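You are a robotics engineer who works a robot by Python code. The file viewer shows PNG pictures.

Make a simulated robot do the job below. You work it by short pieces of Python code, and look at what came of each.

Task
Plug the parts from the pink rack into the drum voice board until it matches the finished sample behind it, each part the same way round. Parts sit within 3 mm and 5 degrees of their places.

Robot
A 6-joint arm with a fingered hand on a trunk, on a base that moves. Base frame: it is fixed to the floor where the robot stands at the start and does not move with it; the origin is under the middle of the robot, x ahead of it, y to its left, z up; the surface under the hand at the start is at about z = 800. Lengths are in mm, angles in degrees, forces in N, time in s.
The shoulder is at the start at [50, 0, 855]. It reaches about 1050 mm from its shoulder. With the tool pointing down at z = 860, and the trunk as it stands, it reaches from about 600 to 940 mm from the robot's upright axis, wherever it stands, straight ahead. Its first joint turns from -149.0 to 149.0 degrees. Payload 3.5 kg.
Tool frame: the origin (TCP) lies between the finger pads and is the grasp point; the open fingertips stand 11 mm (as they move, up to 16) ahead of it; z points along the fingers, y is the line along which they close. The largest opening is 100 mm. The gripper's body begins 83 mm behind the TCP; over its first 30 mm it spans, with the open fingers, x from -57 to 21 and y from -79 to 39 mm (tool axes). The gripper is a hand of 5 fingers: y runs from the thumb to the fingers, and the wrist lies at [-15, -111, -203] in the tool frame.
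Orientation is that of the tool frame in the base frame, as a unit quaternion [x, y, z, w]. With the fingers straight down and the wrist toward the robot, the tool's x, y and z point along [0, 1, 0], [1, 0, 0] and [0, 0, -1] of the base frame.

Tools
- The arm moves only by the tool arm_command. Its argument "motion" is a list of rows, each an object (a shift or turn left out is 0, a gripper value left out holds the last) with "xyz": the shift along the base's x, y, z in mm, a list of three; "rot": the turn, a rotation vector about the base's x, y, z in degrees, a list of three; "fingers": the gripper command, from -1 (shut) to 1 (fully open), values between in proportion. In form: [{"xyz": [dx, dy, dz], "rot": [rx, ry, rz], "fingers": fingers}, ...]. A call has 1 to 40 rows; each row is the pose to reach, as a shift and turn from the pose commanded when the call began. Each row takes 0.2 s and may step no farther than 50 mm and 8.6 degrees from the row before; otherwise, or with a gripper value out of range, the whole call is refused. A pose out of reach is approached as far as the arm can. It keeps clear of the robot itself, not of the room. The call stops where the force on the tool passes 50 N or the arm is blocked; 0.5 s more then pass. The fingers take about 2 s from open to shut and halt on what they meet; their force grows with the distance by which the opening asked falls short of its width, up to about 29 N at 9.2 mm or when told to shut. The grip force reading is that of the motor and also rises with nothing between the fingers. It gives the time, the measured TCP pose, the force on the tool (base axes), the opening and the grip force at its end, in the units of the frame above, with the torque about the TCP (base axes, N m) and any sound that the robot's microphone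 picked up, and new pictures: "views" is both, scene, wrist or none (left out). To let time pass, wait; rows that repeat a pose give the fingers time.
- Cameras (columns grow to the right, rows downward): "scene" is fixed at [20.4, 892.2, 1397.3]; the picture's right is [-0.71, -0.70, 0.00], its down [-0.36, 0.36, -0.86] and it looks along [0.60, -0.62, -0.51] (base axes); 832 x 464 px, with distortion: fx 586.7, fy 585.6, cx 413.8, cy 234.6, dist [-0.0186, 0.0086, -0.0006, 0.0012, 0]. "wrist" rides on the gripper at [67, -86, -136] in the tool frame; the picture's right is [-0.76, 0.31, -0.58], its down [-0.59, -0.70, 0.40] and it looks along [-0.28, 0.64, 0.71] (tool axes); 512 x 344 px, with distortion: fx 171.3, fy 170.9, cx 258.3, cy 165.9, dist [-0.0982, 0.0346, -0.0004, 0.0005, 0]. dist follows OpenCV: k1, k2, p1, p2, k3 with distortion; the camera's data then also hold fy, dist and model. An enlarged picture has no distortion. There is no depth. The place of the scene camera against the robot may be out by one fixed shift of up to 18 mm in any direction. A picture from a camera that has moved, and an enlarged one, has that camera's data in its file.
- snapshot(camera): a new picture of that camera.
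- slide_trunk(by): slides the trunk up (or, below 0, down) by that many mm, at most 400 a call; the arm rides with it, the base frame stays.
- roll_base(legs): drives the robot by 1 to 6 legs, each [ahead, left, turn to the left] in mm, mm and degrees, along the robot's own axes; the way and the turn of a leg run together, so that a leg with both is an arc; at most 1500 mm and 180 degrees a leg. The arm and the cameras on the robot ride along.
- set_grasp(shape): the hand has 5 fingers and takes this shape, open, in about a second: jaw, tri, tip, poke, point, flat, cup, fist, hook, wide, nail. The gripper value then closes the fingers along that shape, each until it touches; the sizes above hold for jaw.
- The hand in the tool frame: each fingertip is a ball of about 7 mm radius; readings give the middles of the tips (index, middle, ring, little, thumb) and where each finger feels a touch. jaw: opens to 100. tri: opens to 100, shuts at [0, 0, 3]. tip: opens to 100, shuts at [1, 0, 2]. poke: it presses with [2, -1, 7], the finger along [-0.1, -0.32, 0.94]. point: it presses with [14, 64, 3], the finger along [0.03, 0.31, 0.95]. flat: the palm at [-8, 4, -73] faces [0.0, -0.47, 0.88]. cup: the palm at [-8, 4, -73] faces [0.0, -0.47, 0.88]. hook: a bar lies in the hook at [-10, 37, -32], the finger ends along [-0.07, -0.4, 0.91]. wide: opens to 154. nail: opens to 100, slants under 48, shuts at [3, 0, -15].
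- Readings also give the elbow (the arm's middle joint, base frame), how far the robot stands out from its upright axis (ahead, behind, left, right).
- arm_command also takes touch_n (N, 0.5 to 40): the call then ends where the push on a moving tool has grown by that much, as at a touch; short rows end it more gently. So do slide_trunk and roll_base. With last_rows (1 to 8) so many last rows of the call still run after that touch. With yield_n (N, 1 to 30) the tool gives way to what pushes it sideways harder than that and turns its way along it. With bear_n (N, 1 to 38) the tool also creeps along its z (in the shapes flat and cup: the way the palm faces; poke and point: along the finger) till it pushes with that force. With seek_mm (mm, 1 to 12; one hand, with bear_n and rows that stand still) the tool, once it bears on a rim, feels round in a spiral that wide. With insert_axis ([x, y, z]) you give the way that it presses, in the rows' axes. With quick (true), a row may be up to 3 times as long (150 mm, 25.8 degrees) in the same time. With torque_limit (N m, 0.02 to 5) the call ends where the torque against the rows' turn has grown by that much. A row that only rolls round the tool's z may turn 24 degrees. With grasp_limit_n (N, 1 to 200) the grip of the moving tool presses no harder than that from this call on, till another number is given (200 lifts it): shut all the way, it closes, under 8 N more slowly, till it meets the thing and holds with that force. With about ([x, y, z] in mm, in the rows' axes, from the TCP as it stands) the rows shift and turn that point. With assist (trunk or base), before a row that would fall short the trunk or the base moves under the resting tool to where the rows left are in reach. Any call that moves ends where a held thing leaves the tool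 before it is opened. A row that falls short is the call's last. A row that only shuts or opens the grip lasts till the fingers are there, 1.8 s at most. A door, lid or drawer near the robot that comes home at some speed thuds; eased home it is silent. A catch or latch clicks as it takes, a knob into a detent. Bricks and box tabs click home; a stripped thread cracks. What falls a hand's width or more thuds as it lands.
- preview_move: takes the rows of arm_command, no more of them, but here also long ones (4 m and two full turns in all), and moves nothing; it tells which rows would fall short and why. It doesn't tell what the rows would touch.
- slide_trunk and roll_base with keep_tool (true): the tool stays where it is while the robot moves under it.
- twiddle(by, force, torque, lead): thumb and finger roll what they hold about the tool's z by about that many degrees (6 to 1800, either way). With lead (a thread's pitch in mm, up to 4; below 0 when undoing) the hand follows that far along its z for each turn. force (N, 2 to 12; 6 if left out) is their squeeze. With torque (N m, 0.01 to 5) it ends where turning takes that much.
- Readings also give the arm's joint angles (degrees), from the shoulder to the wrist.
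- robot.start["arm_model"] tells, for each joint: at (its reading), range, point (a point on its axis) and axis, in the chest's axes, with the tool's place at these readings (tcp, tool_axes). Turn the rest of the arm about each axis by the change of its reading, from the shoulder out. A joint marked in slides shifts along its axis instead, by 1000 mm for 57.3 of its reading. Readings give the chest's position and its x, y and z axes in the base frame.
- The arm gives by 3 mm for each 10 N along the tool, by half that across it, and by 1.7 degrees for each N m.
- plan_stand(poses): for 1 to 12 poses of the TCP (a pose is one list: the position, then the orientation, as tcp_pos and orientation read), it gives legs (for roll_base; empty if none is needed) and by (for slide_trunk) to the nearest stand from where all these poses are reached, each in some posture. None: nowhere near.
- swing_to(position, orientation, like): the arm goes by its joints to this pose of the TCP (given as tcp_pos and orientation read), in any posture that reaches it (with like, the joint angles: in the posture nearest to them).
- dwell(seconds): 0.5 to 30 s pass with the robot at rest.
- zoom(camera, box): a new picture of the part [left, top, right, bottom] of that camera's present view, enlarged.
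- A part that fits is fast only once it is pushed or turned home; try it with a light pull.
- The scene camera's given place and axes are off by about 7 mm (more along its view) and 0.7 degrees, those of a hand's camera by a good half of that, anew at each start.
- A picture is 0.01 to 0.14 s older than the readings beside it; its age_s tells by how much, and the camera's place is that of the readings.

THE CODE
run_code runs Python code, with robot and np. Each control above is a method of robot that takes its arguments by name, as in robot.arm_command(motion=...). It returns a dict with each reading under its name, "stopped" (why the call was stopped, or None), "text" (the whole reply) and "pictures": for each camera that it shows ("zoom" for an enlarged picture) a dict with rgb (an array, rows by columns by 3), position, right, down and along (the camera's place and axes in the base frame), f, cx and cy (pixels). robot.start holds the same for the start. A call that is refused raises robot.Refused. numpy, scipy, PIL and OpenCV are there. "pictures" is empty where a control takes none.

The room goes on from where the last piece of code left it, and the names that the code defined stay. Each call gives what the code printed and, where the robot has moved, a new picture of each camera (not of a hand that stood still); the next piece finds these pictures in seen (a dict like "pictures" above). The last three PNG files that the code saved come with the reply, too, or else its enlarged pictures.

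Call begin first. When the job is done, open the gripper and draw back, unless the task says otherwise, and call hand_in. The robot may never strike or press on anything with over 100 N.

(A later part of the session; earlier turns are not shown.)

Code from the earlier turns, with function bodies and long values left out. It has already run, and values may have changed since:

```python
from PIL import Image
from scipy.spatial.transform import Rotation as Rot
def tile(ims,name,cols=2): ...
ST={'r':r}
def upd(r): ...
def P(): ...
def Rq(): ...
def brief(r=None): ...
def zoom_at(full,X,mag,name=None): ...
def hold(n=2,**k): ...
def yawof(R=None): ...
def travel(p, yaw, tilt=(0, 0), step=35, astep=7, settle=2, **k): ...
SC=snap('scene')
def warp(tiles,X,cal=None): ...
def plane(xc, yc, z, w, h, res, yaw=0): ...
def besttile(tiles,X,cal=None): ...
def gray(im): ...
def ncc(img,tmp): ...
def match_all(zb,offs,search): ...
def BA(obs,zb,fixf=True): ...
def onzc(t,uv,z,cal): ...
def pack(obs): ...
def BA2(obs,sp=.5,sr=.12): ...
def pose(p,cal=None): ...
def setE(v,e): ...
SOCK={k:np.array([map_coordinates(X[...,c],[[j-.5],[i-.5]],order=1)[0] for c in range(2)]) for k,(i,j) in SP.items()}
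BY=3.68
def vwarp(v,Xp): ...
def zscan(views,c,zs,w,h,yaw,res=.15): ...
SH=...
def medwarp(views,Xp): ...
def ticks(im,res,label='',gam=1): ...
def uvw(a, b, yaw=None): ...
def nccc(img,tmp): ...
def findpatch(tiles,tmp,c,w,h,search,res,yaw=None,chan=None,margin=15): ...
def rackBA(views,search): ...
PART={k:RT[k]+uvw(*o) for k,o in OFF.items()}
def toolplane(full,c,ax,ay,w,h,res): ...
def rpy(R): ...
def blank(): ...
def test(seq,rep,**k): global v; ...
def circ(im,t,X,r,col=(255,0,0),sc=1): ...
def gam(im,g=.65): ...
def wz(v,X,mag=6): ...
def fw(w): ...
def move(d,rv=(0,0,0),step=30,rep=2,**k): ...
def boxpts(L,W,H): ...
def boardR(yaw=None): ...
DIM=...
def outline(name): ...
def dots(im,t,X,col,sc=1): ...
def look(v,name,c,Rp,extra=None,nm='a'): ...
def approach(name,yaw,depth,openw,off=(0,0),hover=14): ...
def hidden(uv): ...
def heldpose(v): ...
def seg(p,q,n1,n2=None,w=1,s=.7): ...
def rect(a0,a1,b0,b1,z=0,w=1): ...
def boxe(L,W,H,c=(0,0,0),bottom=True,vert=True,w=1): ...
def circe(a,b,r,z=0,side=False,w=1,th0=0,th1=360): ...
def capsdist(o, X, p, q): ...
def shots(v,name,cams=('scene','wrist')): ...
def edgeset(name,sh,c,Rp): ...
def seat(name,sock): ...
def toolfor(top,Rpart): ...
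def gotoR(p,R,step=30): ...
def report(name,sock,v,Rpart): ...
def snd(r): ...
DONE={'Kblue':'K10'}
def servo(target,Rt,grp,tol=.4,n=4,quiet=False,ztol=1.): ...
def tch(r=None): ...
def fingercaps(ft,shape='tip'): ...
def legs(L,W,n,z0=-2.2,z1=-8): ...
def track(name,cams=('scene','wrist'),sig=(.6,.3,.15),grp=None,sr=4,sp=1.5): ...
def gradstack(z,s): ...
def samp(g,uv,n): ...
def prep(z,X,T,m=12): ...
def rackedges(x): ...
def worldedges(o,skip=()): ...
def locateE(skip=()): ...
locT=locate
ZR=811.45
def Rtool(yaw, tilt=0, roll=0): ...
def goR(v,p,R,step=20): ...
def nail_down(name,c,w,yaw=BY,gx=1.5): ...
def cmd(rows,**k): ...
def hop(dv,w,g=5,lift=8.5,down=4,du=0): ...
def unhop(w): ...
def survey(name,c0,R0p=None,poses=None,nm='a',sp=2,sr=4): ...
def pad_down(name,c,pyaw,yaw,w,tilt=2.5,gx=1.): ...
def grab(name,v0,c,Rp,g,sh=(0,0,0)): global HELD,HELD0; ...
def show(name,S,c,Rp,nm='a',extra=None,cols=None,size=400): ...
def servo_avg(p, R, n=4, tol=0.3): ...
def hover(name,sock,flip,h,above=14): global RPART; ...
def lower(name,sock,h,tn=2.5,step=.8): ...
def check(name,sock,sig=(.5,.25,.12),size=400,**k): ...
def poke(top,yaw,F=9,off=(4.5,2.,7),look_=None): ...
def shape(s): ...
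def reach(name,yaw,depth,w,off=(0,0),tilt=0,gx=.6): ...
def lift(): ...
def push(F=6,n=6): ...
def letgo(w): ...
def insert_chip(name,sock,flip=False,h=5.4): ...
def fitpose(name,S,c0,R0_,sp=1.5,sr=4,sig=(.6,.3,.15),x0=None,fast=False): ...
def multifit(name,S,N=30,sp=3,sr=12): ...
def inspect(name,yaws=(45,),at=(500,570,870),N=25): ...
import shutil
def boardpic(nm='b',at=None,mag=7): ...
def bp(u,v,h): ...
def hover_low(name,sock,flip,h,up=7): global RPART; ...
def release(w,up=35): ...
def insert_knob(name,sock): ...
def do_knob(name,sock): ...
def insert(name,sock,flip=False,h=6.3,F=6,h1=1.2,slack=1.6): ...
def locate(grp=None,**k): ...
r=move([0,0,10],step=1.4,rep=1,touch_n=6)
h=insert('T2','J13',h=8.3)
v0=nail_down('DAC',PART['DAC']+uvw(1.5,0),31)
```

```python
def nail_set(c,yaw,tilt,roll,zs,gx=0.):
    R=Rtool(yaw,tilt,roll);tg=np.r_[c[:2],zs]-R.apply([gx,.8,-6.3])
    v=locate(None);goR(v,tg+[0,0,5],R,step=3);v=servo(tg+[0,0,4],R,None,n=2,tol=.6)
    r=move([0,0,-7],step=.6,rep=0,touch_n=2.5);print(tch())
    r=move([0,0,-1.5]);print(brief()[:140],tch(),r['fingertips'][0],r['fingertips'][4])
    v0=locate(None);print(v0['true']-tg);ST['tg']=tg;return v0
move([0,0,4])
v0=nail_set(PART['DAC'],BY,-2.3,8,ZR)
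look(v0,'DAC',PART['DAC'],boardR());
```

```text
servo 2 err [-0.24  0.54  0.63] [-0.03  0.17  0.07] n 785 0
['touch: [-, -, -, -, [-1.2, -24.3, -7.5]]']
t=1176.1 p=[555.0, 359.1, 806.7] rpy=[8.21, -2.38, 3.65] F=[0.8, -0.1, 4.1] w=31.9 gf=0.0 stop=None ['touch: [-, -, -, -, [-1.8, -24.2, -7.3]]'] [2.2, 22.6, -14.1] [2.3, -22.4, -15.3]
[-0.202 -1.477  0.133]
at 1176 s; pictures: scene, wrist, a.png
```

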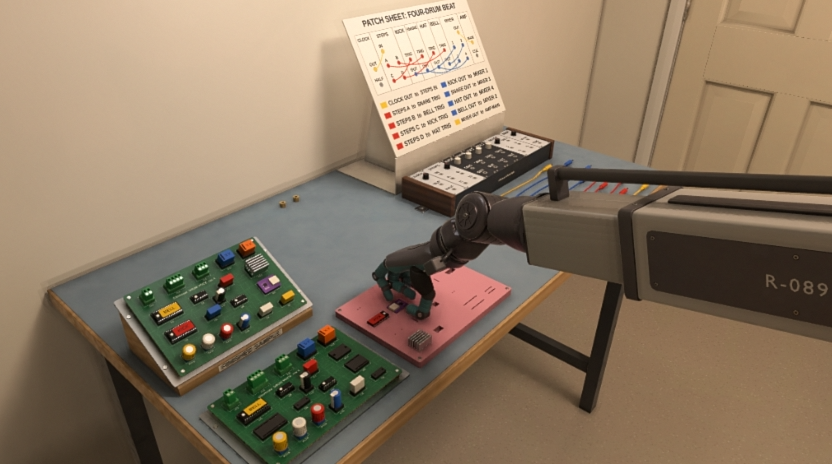

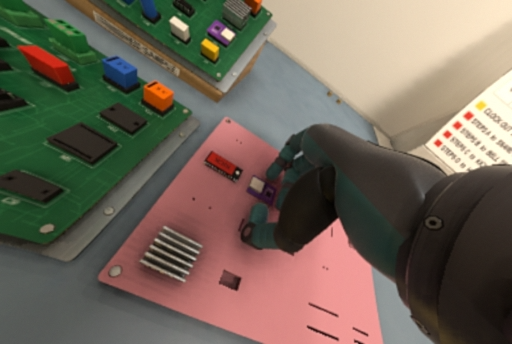

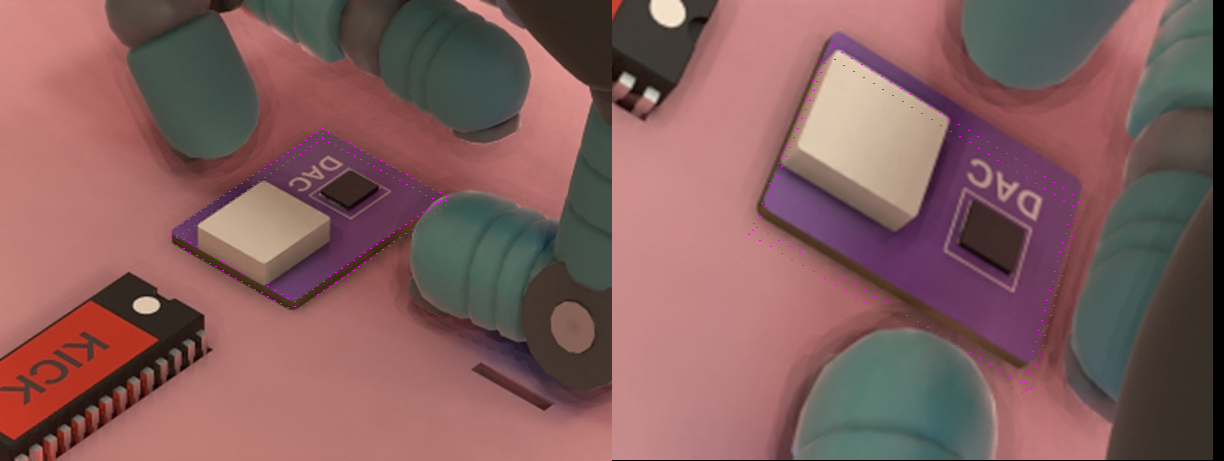

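```python
import inspect as _insp
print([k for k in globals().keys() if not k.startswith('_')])
print(PART['DAC'],PART['KICK'],PART['Fblue'],PART['Fyellow'],PART['HS'])
print({k:SOCK[k] for k in ['M5','U2','C6','C9','H12']})
print({k:SH[k] for k in SH})
print(DIM)
print(P(),Rq().as_quat() if hasattr(Rq(),'as_quat') else Rq())
r=robot.snapshot(camera='scene'); r=robot.snapshot(camera='wrist')
```

```text
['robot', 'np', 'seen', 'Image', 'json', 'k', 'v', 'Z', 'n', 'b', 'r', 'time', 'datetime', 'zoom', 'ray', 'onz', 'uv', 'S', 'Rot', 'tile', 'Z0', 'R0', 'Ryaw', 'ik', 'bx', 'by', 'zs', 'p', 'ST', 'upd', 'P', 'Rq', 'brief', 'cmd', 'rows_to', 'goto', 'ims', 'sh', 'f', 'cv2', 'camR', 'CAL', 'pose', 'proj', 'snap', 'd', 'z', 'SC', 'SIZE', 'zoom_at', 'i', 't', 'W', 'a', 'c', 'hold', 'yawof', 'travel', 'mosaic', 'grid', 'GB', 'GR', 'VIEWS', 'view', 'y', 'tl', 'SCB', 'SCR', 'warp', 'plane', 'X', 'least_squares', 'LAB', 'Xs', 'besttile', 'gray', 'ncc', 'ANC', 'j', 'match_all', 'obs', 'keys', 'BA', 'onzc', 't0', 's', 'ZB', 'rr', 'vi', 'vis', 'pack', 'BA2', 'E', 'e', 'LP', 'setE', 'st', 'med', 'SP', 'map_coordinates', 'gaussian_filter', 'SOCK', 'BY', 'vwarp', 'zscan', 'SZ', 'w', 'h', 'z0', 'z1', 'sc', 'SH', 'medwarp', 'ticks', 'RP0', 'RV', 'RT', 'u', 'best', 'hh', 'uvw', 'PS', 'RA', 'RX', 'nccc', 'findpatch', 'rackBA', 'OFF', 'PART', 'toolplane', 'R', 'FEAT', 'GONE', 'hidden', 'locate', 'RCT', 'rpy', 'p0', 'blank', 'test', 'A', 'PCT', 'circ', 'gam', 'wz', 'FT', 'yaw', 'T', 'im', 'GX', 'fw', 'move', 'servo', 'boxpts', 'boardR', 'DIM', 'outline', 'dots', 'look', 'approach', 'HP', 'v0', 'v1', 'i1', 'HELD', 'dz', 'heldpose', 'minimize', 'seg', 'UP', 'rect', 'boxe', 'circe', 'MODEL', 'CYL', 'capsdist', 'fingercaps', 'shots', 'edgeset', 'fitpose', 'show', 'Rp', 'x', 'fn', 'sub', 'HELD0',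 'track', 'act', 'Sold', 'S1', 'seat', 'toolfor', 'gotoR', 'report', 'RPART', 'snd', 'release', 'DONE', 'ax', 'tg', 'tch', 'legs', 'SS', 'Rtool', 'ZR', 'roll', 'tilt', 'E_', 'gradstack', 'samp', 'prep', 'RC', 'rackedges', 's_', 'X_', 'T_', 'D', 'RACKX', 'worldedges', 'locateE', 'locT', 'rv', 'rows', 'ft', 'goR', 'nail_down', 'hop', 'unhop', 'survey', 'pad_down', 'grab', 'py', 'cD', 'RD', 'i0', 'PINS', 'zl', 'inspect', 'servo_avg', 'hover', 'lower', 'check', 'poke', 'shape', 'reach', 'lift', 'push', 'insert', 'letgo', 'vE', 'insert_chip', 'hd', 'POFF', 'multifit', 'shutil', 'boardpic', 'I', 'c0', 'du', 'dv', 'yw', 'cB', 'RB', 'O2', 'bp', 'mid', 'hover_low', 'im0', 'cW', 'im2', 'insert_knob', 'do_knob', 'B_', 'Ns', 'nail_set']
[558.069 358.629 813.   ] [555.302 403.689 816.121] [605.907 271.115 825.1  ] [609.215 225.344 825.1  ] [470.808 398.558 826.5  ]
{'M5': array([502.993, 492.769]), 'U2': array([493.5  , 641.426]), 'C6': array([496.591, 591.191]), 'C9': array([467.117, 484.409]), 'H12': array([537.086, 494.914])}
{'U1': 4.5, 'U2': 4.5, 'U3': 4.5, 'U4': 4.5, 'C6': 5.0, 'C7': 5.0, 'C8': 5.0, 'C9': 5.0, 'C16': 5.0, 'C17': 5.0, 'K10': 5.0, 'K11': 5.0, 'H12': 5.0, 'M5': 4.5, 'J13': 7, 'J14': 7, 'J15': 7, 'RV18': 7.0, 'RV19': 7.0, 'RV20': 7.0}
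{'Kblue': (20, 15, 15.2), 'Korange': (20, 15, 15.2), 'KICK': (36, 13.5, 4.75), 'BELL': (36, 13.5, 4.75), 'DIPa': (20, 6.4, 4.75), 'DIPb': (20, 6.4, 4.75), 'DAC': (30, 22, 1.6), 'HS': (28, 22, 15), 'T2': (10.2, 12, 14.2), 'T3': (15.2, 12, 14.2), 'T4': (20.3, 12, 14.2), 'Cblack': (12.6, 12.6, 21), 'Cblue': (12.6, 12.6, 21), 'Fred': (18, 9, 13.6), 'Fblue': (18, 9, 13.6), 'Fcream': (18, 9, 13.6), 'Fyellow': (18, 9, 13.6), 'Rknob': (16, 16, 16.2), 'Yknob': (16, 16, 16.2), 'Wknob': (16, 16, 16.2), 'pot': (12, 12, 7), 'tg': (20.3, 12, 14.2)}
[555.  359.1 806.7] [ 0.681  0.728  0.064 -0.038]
at 1176 s; pictures: none, as the robot has not moved
```

```python
import types
import inspect as _unused
import importlib
_I=importlib.import_module('inspect')
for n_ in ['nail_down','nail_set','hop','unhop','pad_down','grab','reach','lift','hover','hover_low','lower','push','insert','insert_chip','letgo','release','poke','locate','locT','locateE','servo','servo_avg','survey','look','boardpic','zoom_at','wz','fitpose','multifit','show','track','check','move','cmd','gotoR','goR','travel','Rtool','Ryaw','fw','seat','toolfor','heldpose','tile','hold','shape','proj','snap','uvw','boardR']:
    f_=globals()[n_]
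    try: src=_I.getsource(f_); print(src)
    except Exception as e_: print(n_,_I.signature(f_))
```

```text
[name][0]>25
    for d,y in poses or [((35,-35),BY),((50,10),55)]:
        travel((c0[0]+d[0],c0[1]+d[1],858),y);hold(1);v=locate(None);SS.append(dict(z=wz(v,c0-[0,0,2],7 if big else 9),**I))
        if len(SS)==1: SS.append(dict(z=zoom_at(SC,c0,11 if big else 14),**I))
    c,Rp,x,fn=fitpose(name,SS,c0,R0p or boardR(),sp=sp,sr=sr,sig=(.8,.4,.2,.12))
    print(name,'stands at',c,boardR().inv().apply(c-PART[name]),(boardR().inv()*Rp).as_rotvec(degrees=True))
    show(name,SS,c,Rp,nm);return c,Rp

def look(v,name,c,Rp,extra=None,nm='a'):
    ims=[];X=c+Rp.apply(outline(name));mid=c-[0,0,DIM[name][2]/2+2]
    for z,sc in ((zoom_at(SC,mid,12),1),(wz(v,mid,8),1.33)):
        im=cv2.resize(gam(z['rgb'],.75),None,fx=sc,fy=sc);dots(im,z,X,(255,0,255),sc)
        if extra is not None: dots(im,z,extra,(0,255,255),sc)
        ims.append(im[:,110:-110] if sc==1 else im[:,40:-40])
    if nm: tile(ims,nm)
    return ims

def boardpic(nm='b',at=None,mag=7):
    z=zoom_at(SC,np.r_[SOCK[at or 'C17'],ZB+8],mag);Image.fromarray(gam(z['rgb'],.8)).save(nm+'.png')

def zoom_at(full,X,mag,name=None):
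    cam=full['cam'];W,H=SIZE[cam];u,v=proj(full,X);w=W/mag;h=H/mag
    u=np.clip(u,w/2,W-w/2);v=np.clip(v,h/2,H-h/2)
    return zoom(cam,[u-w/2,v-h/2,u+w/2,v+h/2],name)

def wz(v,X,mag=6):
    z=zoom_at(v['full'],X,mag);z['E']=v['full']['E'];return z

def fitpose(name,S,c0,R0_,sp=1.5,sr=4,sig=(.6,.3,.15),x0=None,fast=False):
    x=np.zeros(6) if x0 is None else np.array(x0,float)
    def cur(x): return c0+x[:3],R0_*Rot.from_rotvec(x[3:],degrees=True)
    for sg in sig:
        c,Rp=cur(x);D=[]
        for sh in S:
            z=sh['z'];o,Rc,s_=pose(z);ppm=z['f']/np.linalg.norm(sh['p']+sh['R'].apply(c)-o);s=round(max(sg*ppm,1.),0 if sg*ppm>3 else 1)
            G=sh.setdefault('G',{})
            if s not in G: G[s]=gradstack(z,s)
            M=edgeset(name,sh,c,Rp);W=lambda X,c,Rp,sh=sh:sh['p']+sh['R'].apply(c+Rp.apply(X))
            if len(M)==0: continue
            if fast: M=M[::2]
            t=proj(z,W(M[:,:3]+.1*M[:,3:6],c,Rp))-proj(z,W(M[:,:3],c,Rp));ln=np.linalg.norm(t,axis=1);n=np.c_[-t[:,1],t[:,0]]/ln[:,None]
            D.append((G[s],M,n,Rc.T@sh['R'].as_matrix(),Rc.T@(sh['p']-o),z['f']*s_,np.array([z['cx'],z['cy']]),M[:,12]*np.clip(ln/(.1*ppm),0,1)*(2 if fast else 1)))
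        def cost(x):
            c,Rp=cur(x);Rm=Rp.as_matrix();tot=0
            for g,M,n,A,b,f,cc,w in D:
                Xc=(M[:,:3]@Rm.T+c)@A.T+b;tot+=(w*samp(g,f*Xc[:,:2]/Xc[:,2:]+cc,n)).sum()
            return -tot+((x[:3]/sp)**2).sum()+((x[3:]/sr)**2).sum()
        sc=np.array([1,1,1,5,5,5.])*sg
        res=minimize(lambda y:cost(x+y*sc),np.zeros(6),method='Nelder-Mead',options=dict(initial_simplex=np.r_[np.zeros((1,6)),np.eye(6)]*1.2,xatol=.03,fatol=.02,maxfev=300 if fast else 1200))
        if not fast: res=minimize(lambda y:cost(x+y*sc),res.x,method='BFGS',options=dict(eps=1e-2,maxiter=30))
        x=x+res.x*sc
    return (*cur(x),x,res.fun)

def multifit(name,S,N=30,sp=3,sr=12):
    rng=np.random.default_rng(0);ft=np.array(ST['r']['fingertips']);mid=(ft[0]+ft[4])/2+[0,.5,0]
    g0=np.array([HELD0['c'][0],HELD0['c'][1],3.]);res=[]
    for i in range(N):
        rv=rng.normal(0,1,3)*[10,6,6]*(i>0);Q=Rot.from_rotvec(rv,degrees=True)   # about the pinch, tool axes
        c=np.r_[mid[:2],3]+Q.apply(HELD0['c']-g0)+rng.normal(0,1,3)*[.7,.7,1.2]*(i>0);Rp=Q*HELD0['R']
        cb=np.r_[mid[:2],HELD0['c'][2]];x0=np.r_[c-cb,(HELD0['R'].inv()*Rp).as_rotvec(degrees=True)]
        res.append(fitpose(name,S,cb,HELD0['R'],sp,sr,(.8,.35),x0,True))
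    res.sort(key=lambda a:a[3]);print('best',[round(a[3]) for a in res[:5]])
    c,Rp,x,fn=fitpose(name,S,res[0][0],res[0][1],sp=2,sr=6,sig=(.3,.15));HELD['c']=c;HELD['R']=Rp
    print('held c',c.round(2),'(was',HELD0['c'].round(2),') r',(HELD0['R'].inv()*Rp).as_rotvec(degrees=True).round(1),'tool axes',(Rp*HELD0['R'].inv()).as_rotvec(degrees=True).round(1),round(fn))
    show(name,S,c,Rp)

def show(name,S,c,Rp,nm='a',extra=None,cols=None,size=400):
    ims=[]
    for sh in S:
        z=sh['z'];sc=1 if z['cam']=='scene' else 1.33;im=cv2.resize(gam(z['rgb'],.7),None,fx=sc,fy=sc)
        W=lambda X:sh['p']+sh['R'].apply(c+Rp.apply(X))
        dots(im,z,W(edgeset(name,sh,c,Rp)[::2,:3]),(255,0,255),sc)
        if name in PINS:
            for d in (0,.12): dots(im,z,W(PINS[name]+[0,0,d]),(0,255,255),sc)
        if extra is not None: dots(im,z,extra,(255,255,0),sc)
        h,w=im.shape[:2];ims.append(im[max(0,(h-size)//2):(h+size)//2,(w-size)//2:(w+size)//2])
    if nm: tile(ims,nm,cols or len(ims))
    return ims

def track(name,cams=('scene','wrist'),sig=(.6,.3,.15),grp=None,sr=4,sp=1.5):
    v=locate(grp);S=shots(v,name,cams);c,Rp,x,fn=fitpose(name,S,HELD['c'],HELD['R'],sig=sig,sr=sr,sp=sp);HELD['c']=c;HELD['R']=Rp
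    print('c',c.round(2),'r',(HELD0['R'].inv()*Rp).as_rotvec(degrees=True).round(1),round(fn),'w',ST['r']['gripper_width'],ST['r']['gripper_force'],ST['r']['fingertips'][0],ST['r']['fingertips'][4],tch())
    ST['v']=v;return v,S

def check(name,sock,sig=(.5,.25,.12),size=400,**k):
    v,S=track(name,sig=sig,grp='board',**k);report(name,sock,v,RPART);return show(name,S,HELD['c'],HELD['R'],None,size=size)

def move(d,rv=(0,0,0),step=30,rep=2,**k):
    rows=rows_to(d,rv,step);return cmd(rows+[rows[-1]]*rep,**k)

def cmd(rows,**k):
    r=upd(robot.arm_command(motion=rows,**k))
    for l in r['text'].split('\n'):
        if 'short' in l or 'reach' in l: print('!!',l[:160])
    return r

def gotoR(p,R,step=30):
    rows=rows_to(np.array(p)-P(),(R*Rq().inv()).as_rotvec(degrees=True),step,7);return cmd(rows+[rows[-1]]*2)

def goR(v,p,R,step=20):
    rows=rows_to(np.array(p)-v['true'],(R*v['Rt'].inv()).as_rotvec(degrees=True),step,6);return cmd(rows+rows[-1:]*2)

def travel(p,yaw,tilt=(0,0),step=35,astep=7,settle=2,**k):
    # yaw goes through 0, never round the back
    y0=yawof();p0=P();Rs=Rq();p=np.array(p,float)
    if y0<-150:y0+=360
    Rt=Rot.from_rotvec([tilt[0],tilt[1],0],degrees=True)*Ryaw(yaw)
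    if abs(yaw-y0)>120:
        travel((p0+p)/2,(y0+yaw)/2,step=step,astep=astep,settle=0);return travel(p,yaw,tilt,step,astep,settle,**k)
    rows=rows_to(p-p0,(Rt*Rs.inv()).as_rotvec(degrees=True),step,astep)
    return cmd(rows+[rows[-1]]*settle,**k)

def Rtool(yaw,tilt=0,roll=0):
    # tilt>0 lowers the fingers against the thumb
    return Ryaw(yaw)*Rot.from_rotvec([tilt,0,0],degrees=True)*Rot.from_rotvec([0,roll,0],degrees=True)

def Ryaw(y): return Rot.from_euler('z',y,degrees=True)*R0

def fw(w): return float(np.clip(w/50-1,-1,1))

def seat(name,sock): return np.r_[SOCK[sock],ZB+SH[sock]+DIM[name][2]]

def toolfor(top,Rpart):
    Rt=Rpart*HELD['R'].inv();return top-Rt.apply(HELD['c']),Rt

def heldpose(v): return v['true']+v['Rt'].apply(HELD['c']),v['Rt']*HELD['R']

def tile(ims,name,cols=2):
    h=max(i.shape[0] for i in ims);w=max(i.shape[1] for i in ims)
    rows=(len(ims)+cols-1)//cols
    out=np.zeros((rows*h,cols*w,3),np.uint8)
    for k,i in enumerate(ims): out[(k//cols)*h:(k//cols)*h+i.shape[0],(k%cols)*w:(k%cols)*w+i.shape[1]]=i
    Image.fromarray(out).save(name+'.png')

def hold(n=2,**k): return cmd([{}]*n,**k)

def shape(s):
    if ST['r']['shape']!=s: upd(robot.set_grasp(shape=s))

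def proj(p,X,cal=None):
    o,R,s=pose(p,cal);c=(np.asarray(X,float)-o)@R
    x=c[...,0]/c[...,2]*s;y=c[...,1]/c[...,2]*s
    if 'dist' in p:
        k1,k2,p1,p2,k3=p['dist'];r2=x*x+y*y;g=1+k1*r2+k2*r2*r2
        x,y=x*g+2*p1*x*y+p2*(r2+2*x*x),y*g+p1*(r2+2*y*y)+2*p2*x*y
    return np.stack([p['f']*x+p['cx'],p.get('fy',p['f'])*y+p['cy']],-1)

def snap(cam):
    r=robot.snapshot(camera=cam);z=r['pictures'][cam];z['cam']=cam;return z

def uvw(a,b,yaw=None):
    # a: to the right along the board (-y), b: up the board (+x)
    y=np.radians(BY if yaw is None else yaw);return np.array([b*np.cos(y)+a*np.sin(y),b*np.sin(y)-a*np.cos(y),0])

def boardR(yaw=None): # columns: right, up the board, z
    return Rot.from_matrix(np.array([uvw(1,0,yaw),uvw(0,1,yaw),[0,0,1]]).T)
at 1176 s; pictures: none, as the robot has not moved
```

```python
try:
    v=locT(None,search=5.5);print('T',v['true'],v['n'],v['rms'],rpy(v['Rt']))
except Exception as ex: print(ex)
vE=locateE();print('E',vE['true'],vE['n'],rpy(vE['Rt']))
print(ST['tg'],P(),ST['r']['fingertips'],brief())
Image.fromarray(gam(vE['full']['rgb'],.8)).resize((1024,688)).save('w.png')
look(vE,'DAC',PART['DAC'],boardR(),nm='a')
z=zoom_at(SC,PART['DAC'],4);Image.fromarray(gam(z['rgb'],.8)).save('b.png')
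```

```text
T [555.501 357.645 805.196] 6 0.04168394807194886 [ 8.124 -2.64   3.588]
E [557.262 357.991 805.325] 783 [ 8.048 -2.296  3.628]
[557.465 359.469 805.184] [555.  359.1 806.7] [[2.2, 22.6, -14.1], [-8.9, -11.9, -32.5], [-23.6, -16.8, -41.6], [-33.6, -15.8, -49.5], [2.3, -22.4, -15.3]] t=1176.1 p=[555.0, 359.1, 806.7] rpy=[8.21, -2.38, 3.65] F=[0.8, -0.1, 4.1] w=31.9 gf=0.0 stop=None
at 1176 s; pictures: w.png, a.png, b.png
```

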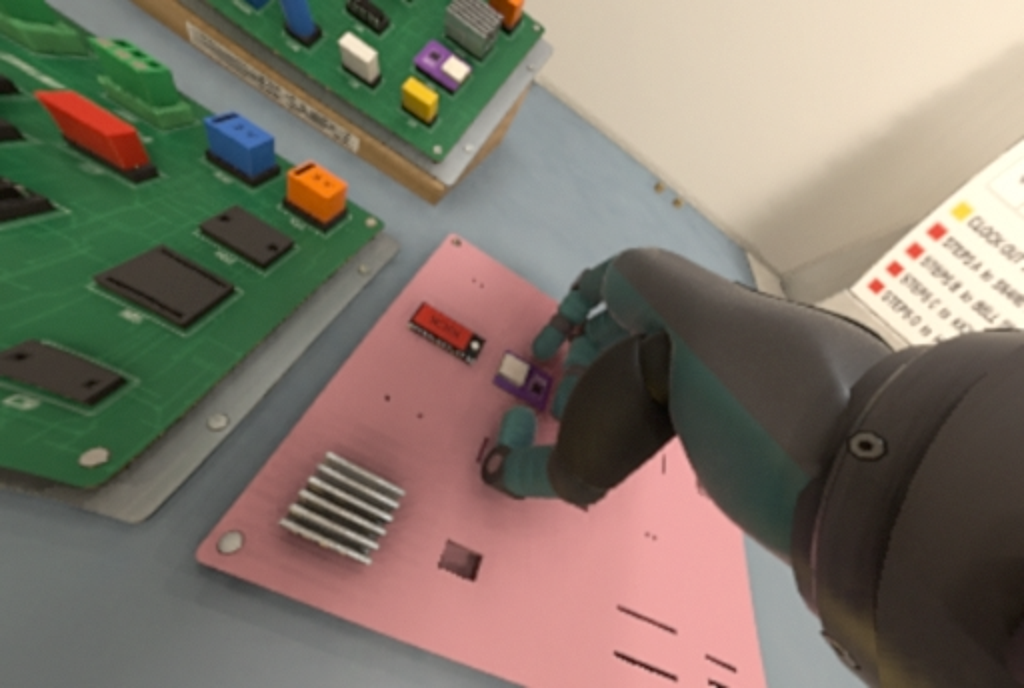

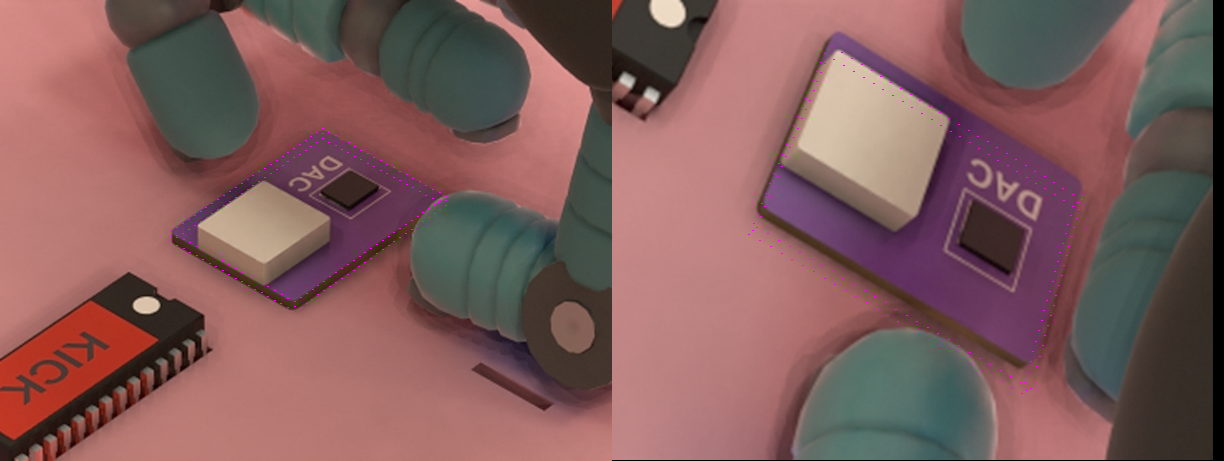

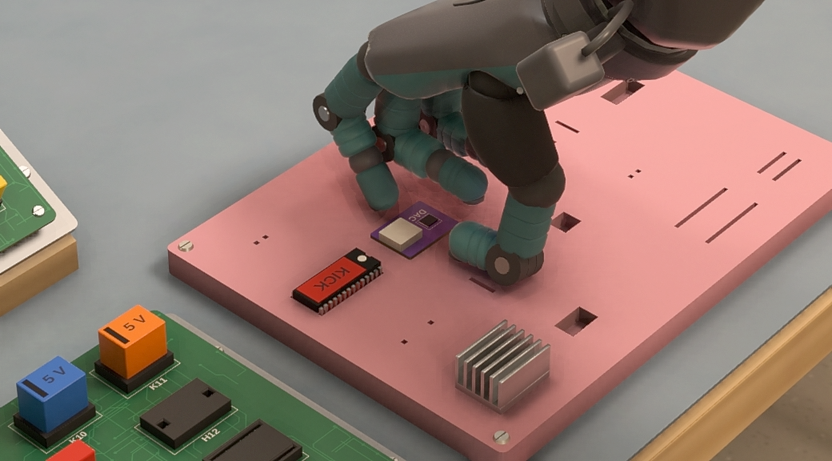

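```python
def locate(grp=None,**k):
    k.setdefault('search',5.5)
    try: v=locT(grp,**k)
    except Exception as ex: v=dict(n=0,rms=9)
    if (v['n']<4 or v['rms']>.09) and P()[1]<455: 
        print('edge fix used',v['n'],v['rms']);v=locateE()
    return v
v0=nail_set(PART['DAC'],BY,-1.7,8,ZR,gx=0.)
print(v0['n'],v0['rms'])
look(v0,'DAC',PART['DAC'],boardR(),nm='a')
```

```text
servo 2 err [ 0.19  0.28 -0.27] [ 0.23 -0.08  0.07] n 6 0.058
['touch: [-, -, -, -, [-2.2, -25.0, -6.8]]']
t=1182.0 p=[554.7, 360.1, 805.9] rpy=[7.75, -1.22, 3.65] F=[0.1, 0.4, 1.8] w=32.0 gf=0.2 stop=None ['touch: [-, -, -, -, [-1.6, -24.3, -6.7]]'] [2.2, 22.6, -14.1] [1.2, -22.4, -15.4]
[-0.875 -0.637 -0.34 ]
6 0.06658408128834026
at 1182 s; pictures: scene, wrist, a.png
```

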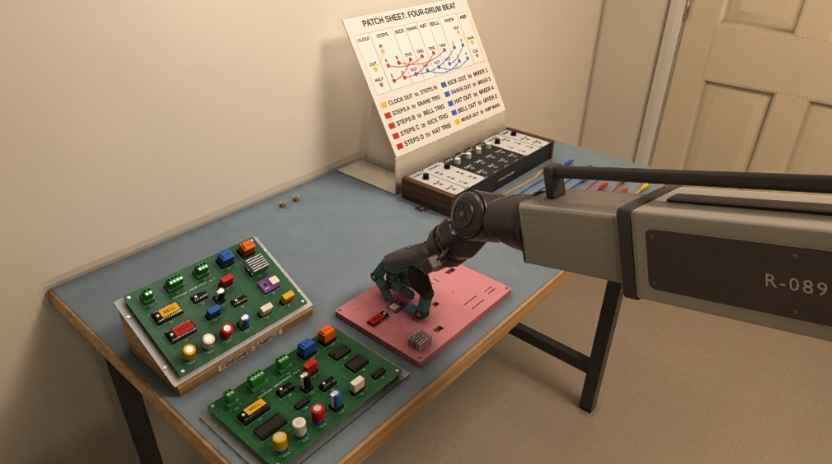

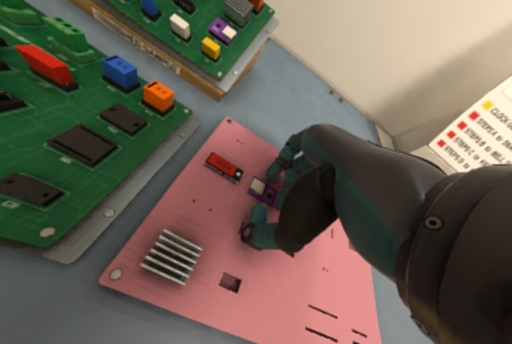

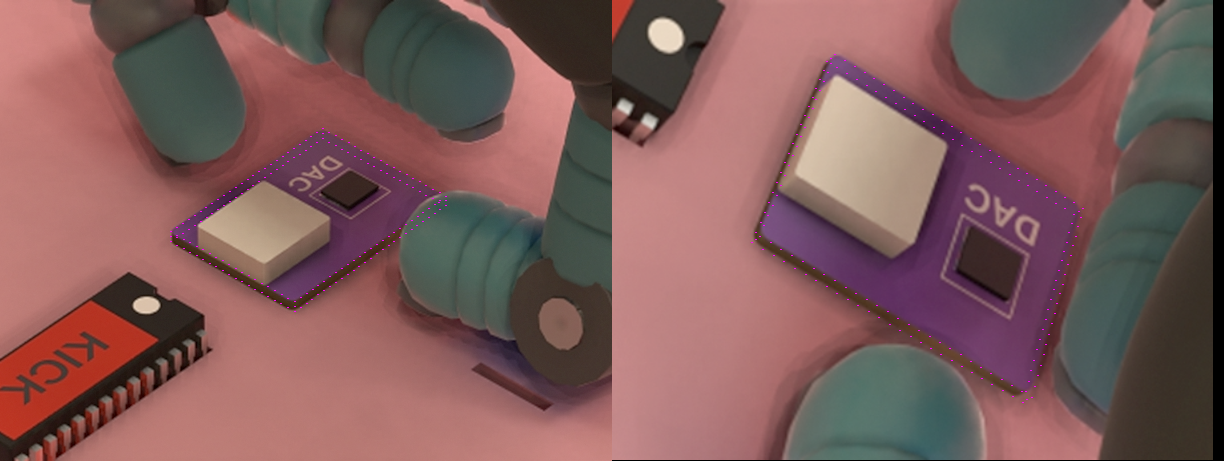

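```python
name='DAC'
HELD=dict(name=name,c=v0['Rt'].inv().apply(PART[name]-v0['true']),R=v0['Rt'].inv()*boardR());HELD0=dict(HELD)
r=hold(3,bear_n=3.5);print(brief(),tch())
r=cmd([{'fingers':-1}]*2,grasp_limit_n=5,bear_n=3);print(brief(),tch(),r['fingertips'])
if r['gripper_force']<3.5: r=hold(2);print(brief(),tch(),r['fingertips'])
v=locate(None);print(v['true'],v['n'],rpy(v['Rt']))
look(v,'DAC',PART['DAC'],boardR(),nm='a')
```

```text
t=1183.0 p=[554.9, 360.3, 806.0] rpy=[7.75, -1.22, 3.65] F=[0.4, -0.4, 3.8] w=31.2 gf=0.0 stop=None ['touch: [-, -, -, -, [-1.5, -25.1, -5.9]]']
t=1184.9 p=[556.4, 361.0, 805.1] rpy=[7.91, -1.4, 3.72] F=[-0.3, -0.8, 2.5] w=14.9 gf=4.9 stop=None ['touch: [[-2.2, 13.1, -8.9], -, -, -, [-0.8, -10.6, -8.9]]'] [[3.7, 15.2, -14.0], [-8.0, -14.6, -40.1], [-22.8, -18.7, -47.8], [-31.6, -17.6, -56.6], [3.5, -16.3, -14.6]]
[556.751 359.048 804.499] 6 [ 7.799 -1.584  3.631]
at 1185 s; pictures: scene, wrist, a.png
```

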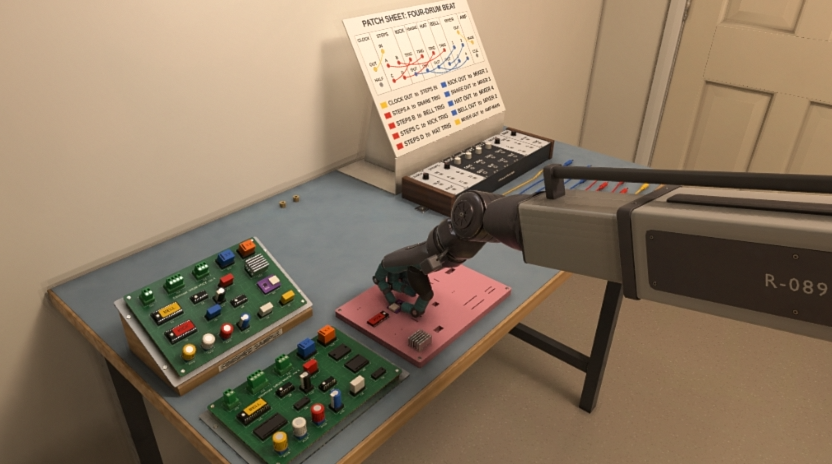

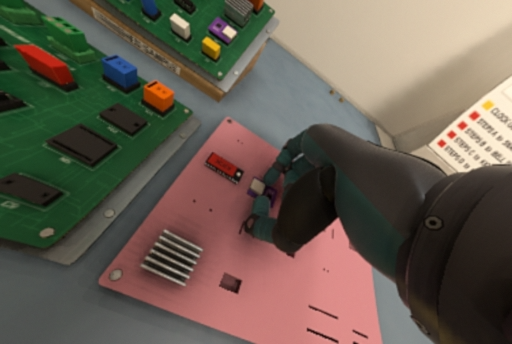

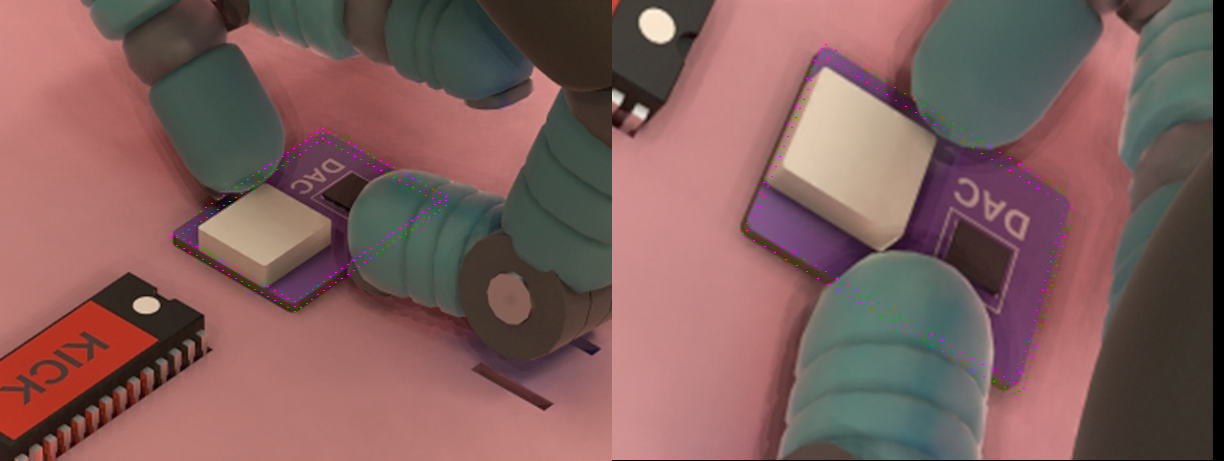

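```python
HELD=dict(name=name,c=v['Rt'].inv().apply(PART[name]-v['true']),R=v['Rt'].inv()*boardR());HELD0=dict(HELD);print(HELD['c'])
r=move([0,0,3.2],step=1,rep=2);print(brief(),tch(),r['fingertips'][0],r['fingertips'][4])
ims=[]
v=locate(None);c,Rp=heldpose(v);print(c-PART['DAC']);ims+=look(v,'DAC',c,Rp,nm=None)
for i in range(3):
    r=upd(robot.dwell(seconds=3));print(brief(),tch(),r['fingertips'][0],r['fingertips'][4])
v=locate(None);c,Rp=heldpose(v);print(c-PART['DAC']);ims+=look(v,'DAC',c,Rp,nm=None)
tile(ims,'a',2)
```

```text
[ 0.651  1.523 -8.452]
t=1186.2 p=[556.1, 361.4, 807.3] rpy=[7.82, -1.47, 3.64] F=[0.3, -0.8, 0.1] w=14.2 gf=5.2 stop=None ['touch: [[-2.2, 12.5, -7.4], -, -, -, [-1.8, -8.8, -7.4]]'] [3.7, 15.2, -14.0] [3.5, -16.3, -14.6]
[0.727 0.351 2.27 ]
t=1189.2 p=[556.1, 361.5, 807.2] rpy=[7.82, -1.47, 3.64] F=[-0.1, -2.1, 0.9] w=14.2 gf=5.0 stop=None ['touch: [[-1.5, 13.3, -8.7], -, -, -, [-1.4, -8.8, -7.8]]'] [3.7, 15.2, -14.0] [3.5, -16.3, -14.6]
t=1192.2 p=[556.1, 361.5, 807.3] rpy=[7.82, -1.47, 3.64] F=[0.0, -0.8, 0.5] w=14.2 gf=4.7 stop=None ['touch: [[-1.5, 12.7, -8.6], -, -, -, [-0.9, -8.7, -8.6]]'] [3.7, 15.2, -14.0] [3.5, -16.3, -14.6]
t=1195.2 p=[556.0, 361.3, 807.5] rpy=[7.82, -1.47, 3.64] F=[0.5, 0.1, -0.3] w=14.1 gf=5.3 stop=None ['touch: [[-2.6, 13.7, -6.7], -, -, -, [-1.6, -9.0, -8.3]]'] [3.7, 15.2, -14.0] [2.6, -15.2, -16.2]
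[0.624 0.252 2.446]
at 1195 s; pictures: scene, wrist, a.png
```

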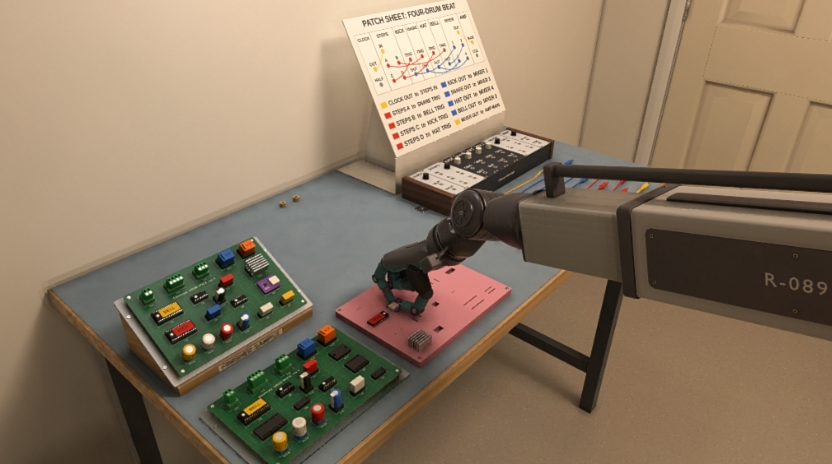

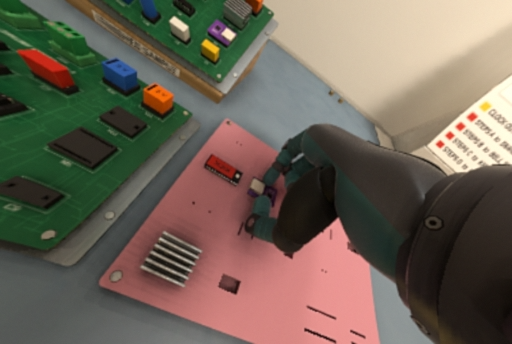

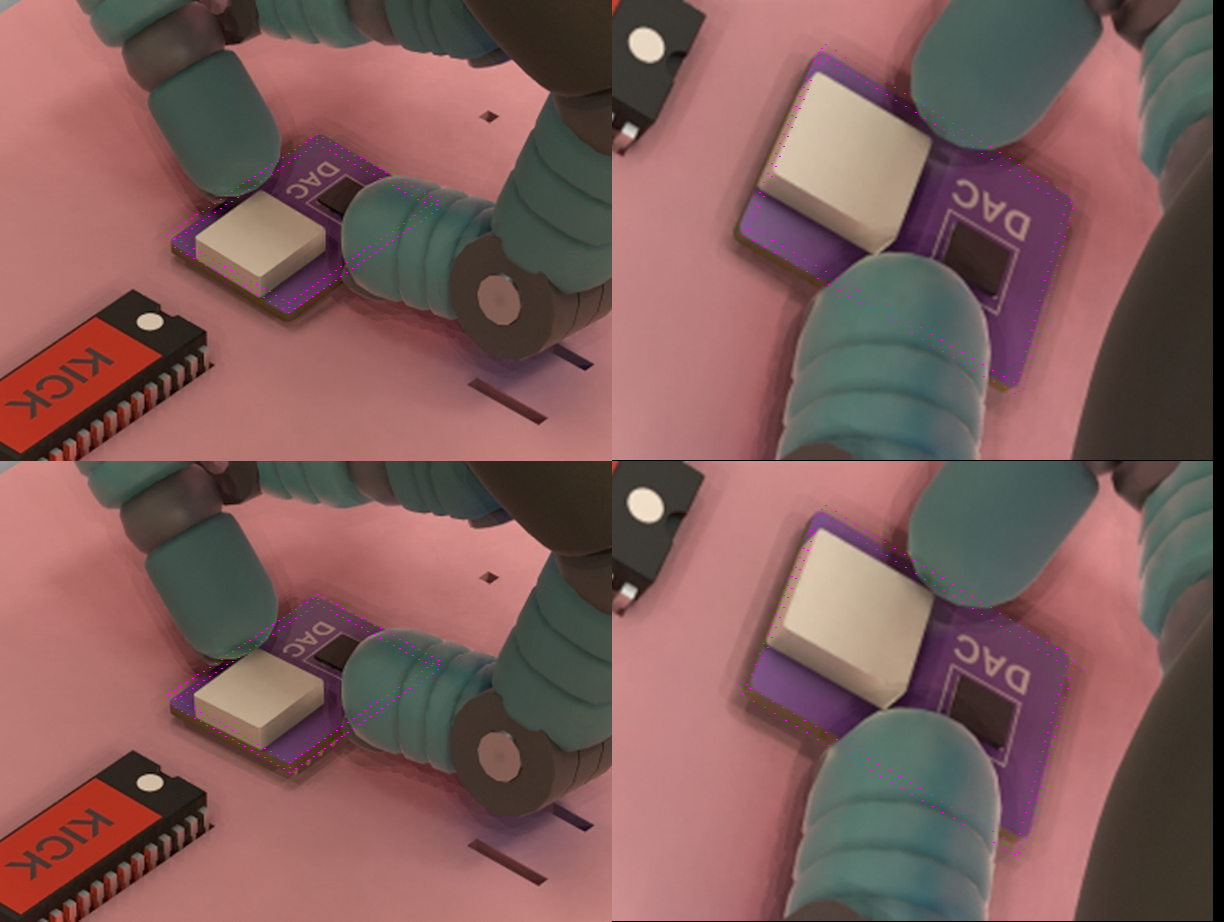

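```python
v,S=track('DAC',sig=(.8,.4,.2,.12),sr=8,sp=2)
c,Rp=heldpose(v);B=boardR().inv();print(B.apply(c-PART['DAC']),(B*Rp).as_rotvec(degrees=True))
for a,b in ((-15,-11),(-15,11),(15,11),(15,-11)): print(a,b,(c+Rp.apply([a,b,-1.6]))[2]-ZR)
show('DAC',S,HELD['c'],HELD['R'],'a',size=460)
z=zoom_at(SC,c,16);Image.fromarray(gam(z['rgb'],.6)).save('b.png')
```

```text
c [ 0.84  1.88 -8.2 ] r [-2.3 -1.9  0.7] -711 w 14.1 5.3 [3.7, 15.2, -14.0] [2.6, -15.2, -16.2] ['touch: [[-2.6, 13.7, -6.7], -, -, -, [-1.6, -9.0, -8.3]]']
[-0.428  1.003  2.23 ] [-2.267 -1.86   0.72 ]
-15 -11 2.1363928914822736
-15 11 1.2616947117597874
15 11 2.2274484712453386
15 -11 3.1021466509679385
at 1195 s; pictures: a.png, b.png
```

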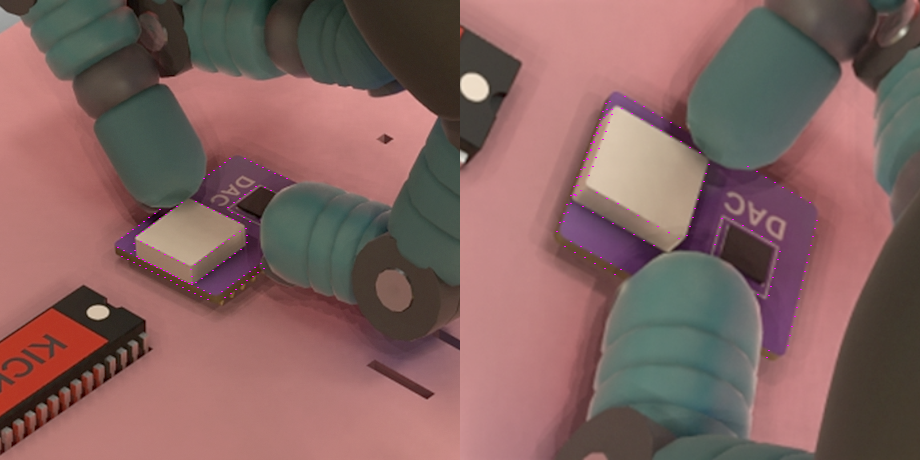

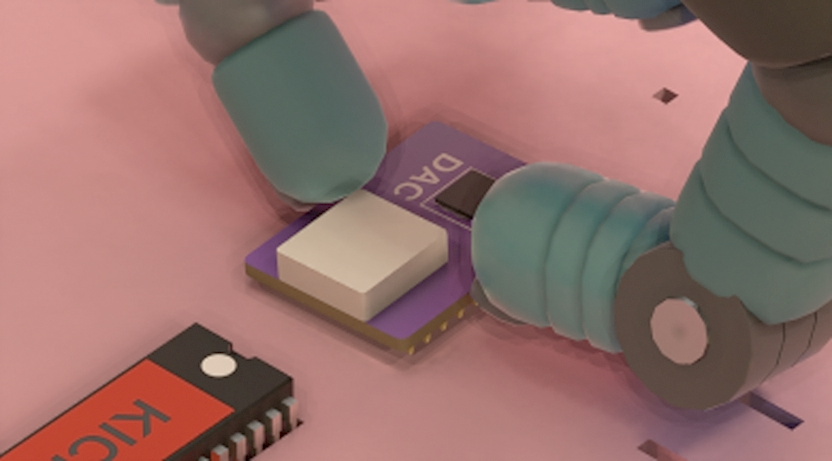

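```python
for j_ in robot.start['arm_model']['joints'] if isinstance(robot.start['arm_model'],dict) and 'joints' in robot.start['arm_model'] else [robot.start['arm_model']]: print(j_)
print(ST['r']['text'])
RP=boardR(BY+180);p,R=toolfor(seat('DAC','M5'),RP);print(p,R.as_quat(),yawof(R))
poses=[list(P())+list(Rq().as_quat())]+[list(q)+list((Rot.from_euler('z',a,degrees=True)*Rq()).as_quat()) for q,a in (((545,400,850),60),((530,430,850),120),((515,460,850),180))]+[list(p)+list(R.as_quat())]
print(robot.plan_stand(poses=poses))
```

```text
{'at': [7.8, 127.34, 0.0, 14.61, 4.68, -90.6, -6.19], 'range': [[-147.0, 147.0], [38.0, 138.0], [0.0, 0.0], [0.0, 19.0], [-164.0, 164.0], [-115.0, 115.0], [-172.0, 172.0]], 'point': [[50.4, -0.4, -129.7], [50.5, -0.4, 0.3], [334.1, -39.4, 218.5], [550.8, -69.1, 385.1], [550.8, -69.1, 385.1], [629.6, -79.9, 445.8], [668.7, -79.9, 393.8]], 'axis': [[-0.0005, 0.0005, -1.0], [-0.1356, -0.9908, -0.0004], [0.0, 0.0, 0.0], [0.788, -0.1081, 0.6061], [0.788, -0.1081, 0.6061], [-0.0861, -0.9941, -0.0654], [0.6014, 0.0004, -0.7989]], 'slides': [False, False, False, True, False, False, False], 'tcp': [740.7, -64.8, 242.8], 'tool_axes': [[0.0, 1.0, 0.0005], [1.0, 0.0, -0.0005], [-0.0005, 0.0005, -1.0]]}
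time_s: 1195.2
tcp_pos: [556.0, 361.3, 807.5]
orientation: [0.682, 0.728, 0.056, -0.041]
wrist_force: [0.5, 0.1, -0.3]
mean force: [-0.51, -0.47, -0.03]
moment: [0.04, 0.02, -0.03]
gripper_width: 14.1
gripper_force: 5.3
shape: nail
fingertips: [[3.7, 15.2, -14.0], [-8.2, -15.1, -46.4], [-22.8, -19.2, -53.1], [-31.7, -17.1, -61.3], [2.6, -15.2, -16.2]]
touch: [[-2.6, 13.7, -6.7], -, -, -, [-1.6, -9.0, -8.3]]
joint angles: [8.0, 71.9, 0.0, 7.0, 22.1, -36.8, -21.9]
elbow: [347.9, 322.9, 1034.7]
trunk travel left (down, up): [-686.0, 24.0]
robot x, y, heading: [-176.1, 383.6, 1.2]
stands out: [787.0, 327.0, 314.0, 310.0]
chest position: [-175.3, 383.7, 1191.4]
chest axes: [[0.9999, 0.0129, 0.0006], [-0.0129, 0.9999, -0.0005], [-0.0006, 0.0005, 1.0]]
[504.342 492.27  810.048] [-0.723  0.685 -0.038 -0.083] -177.18421209464802
{'stopped': None, 'text': 'legs: None\nby: None', 'legs': None, 'by': None, 'pictures': {}}
at 1195 s; pictures: scene, wrist
```

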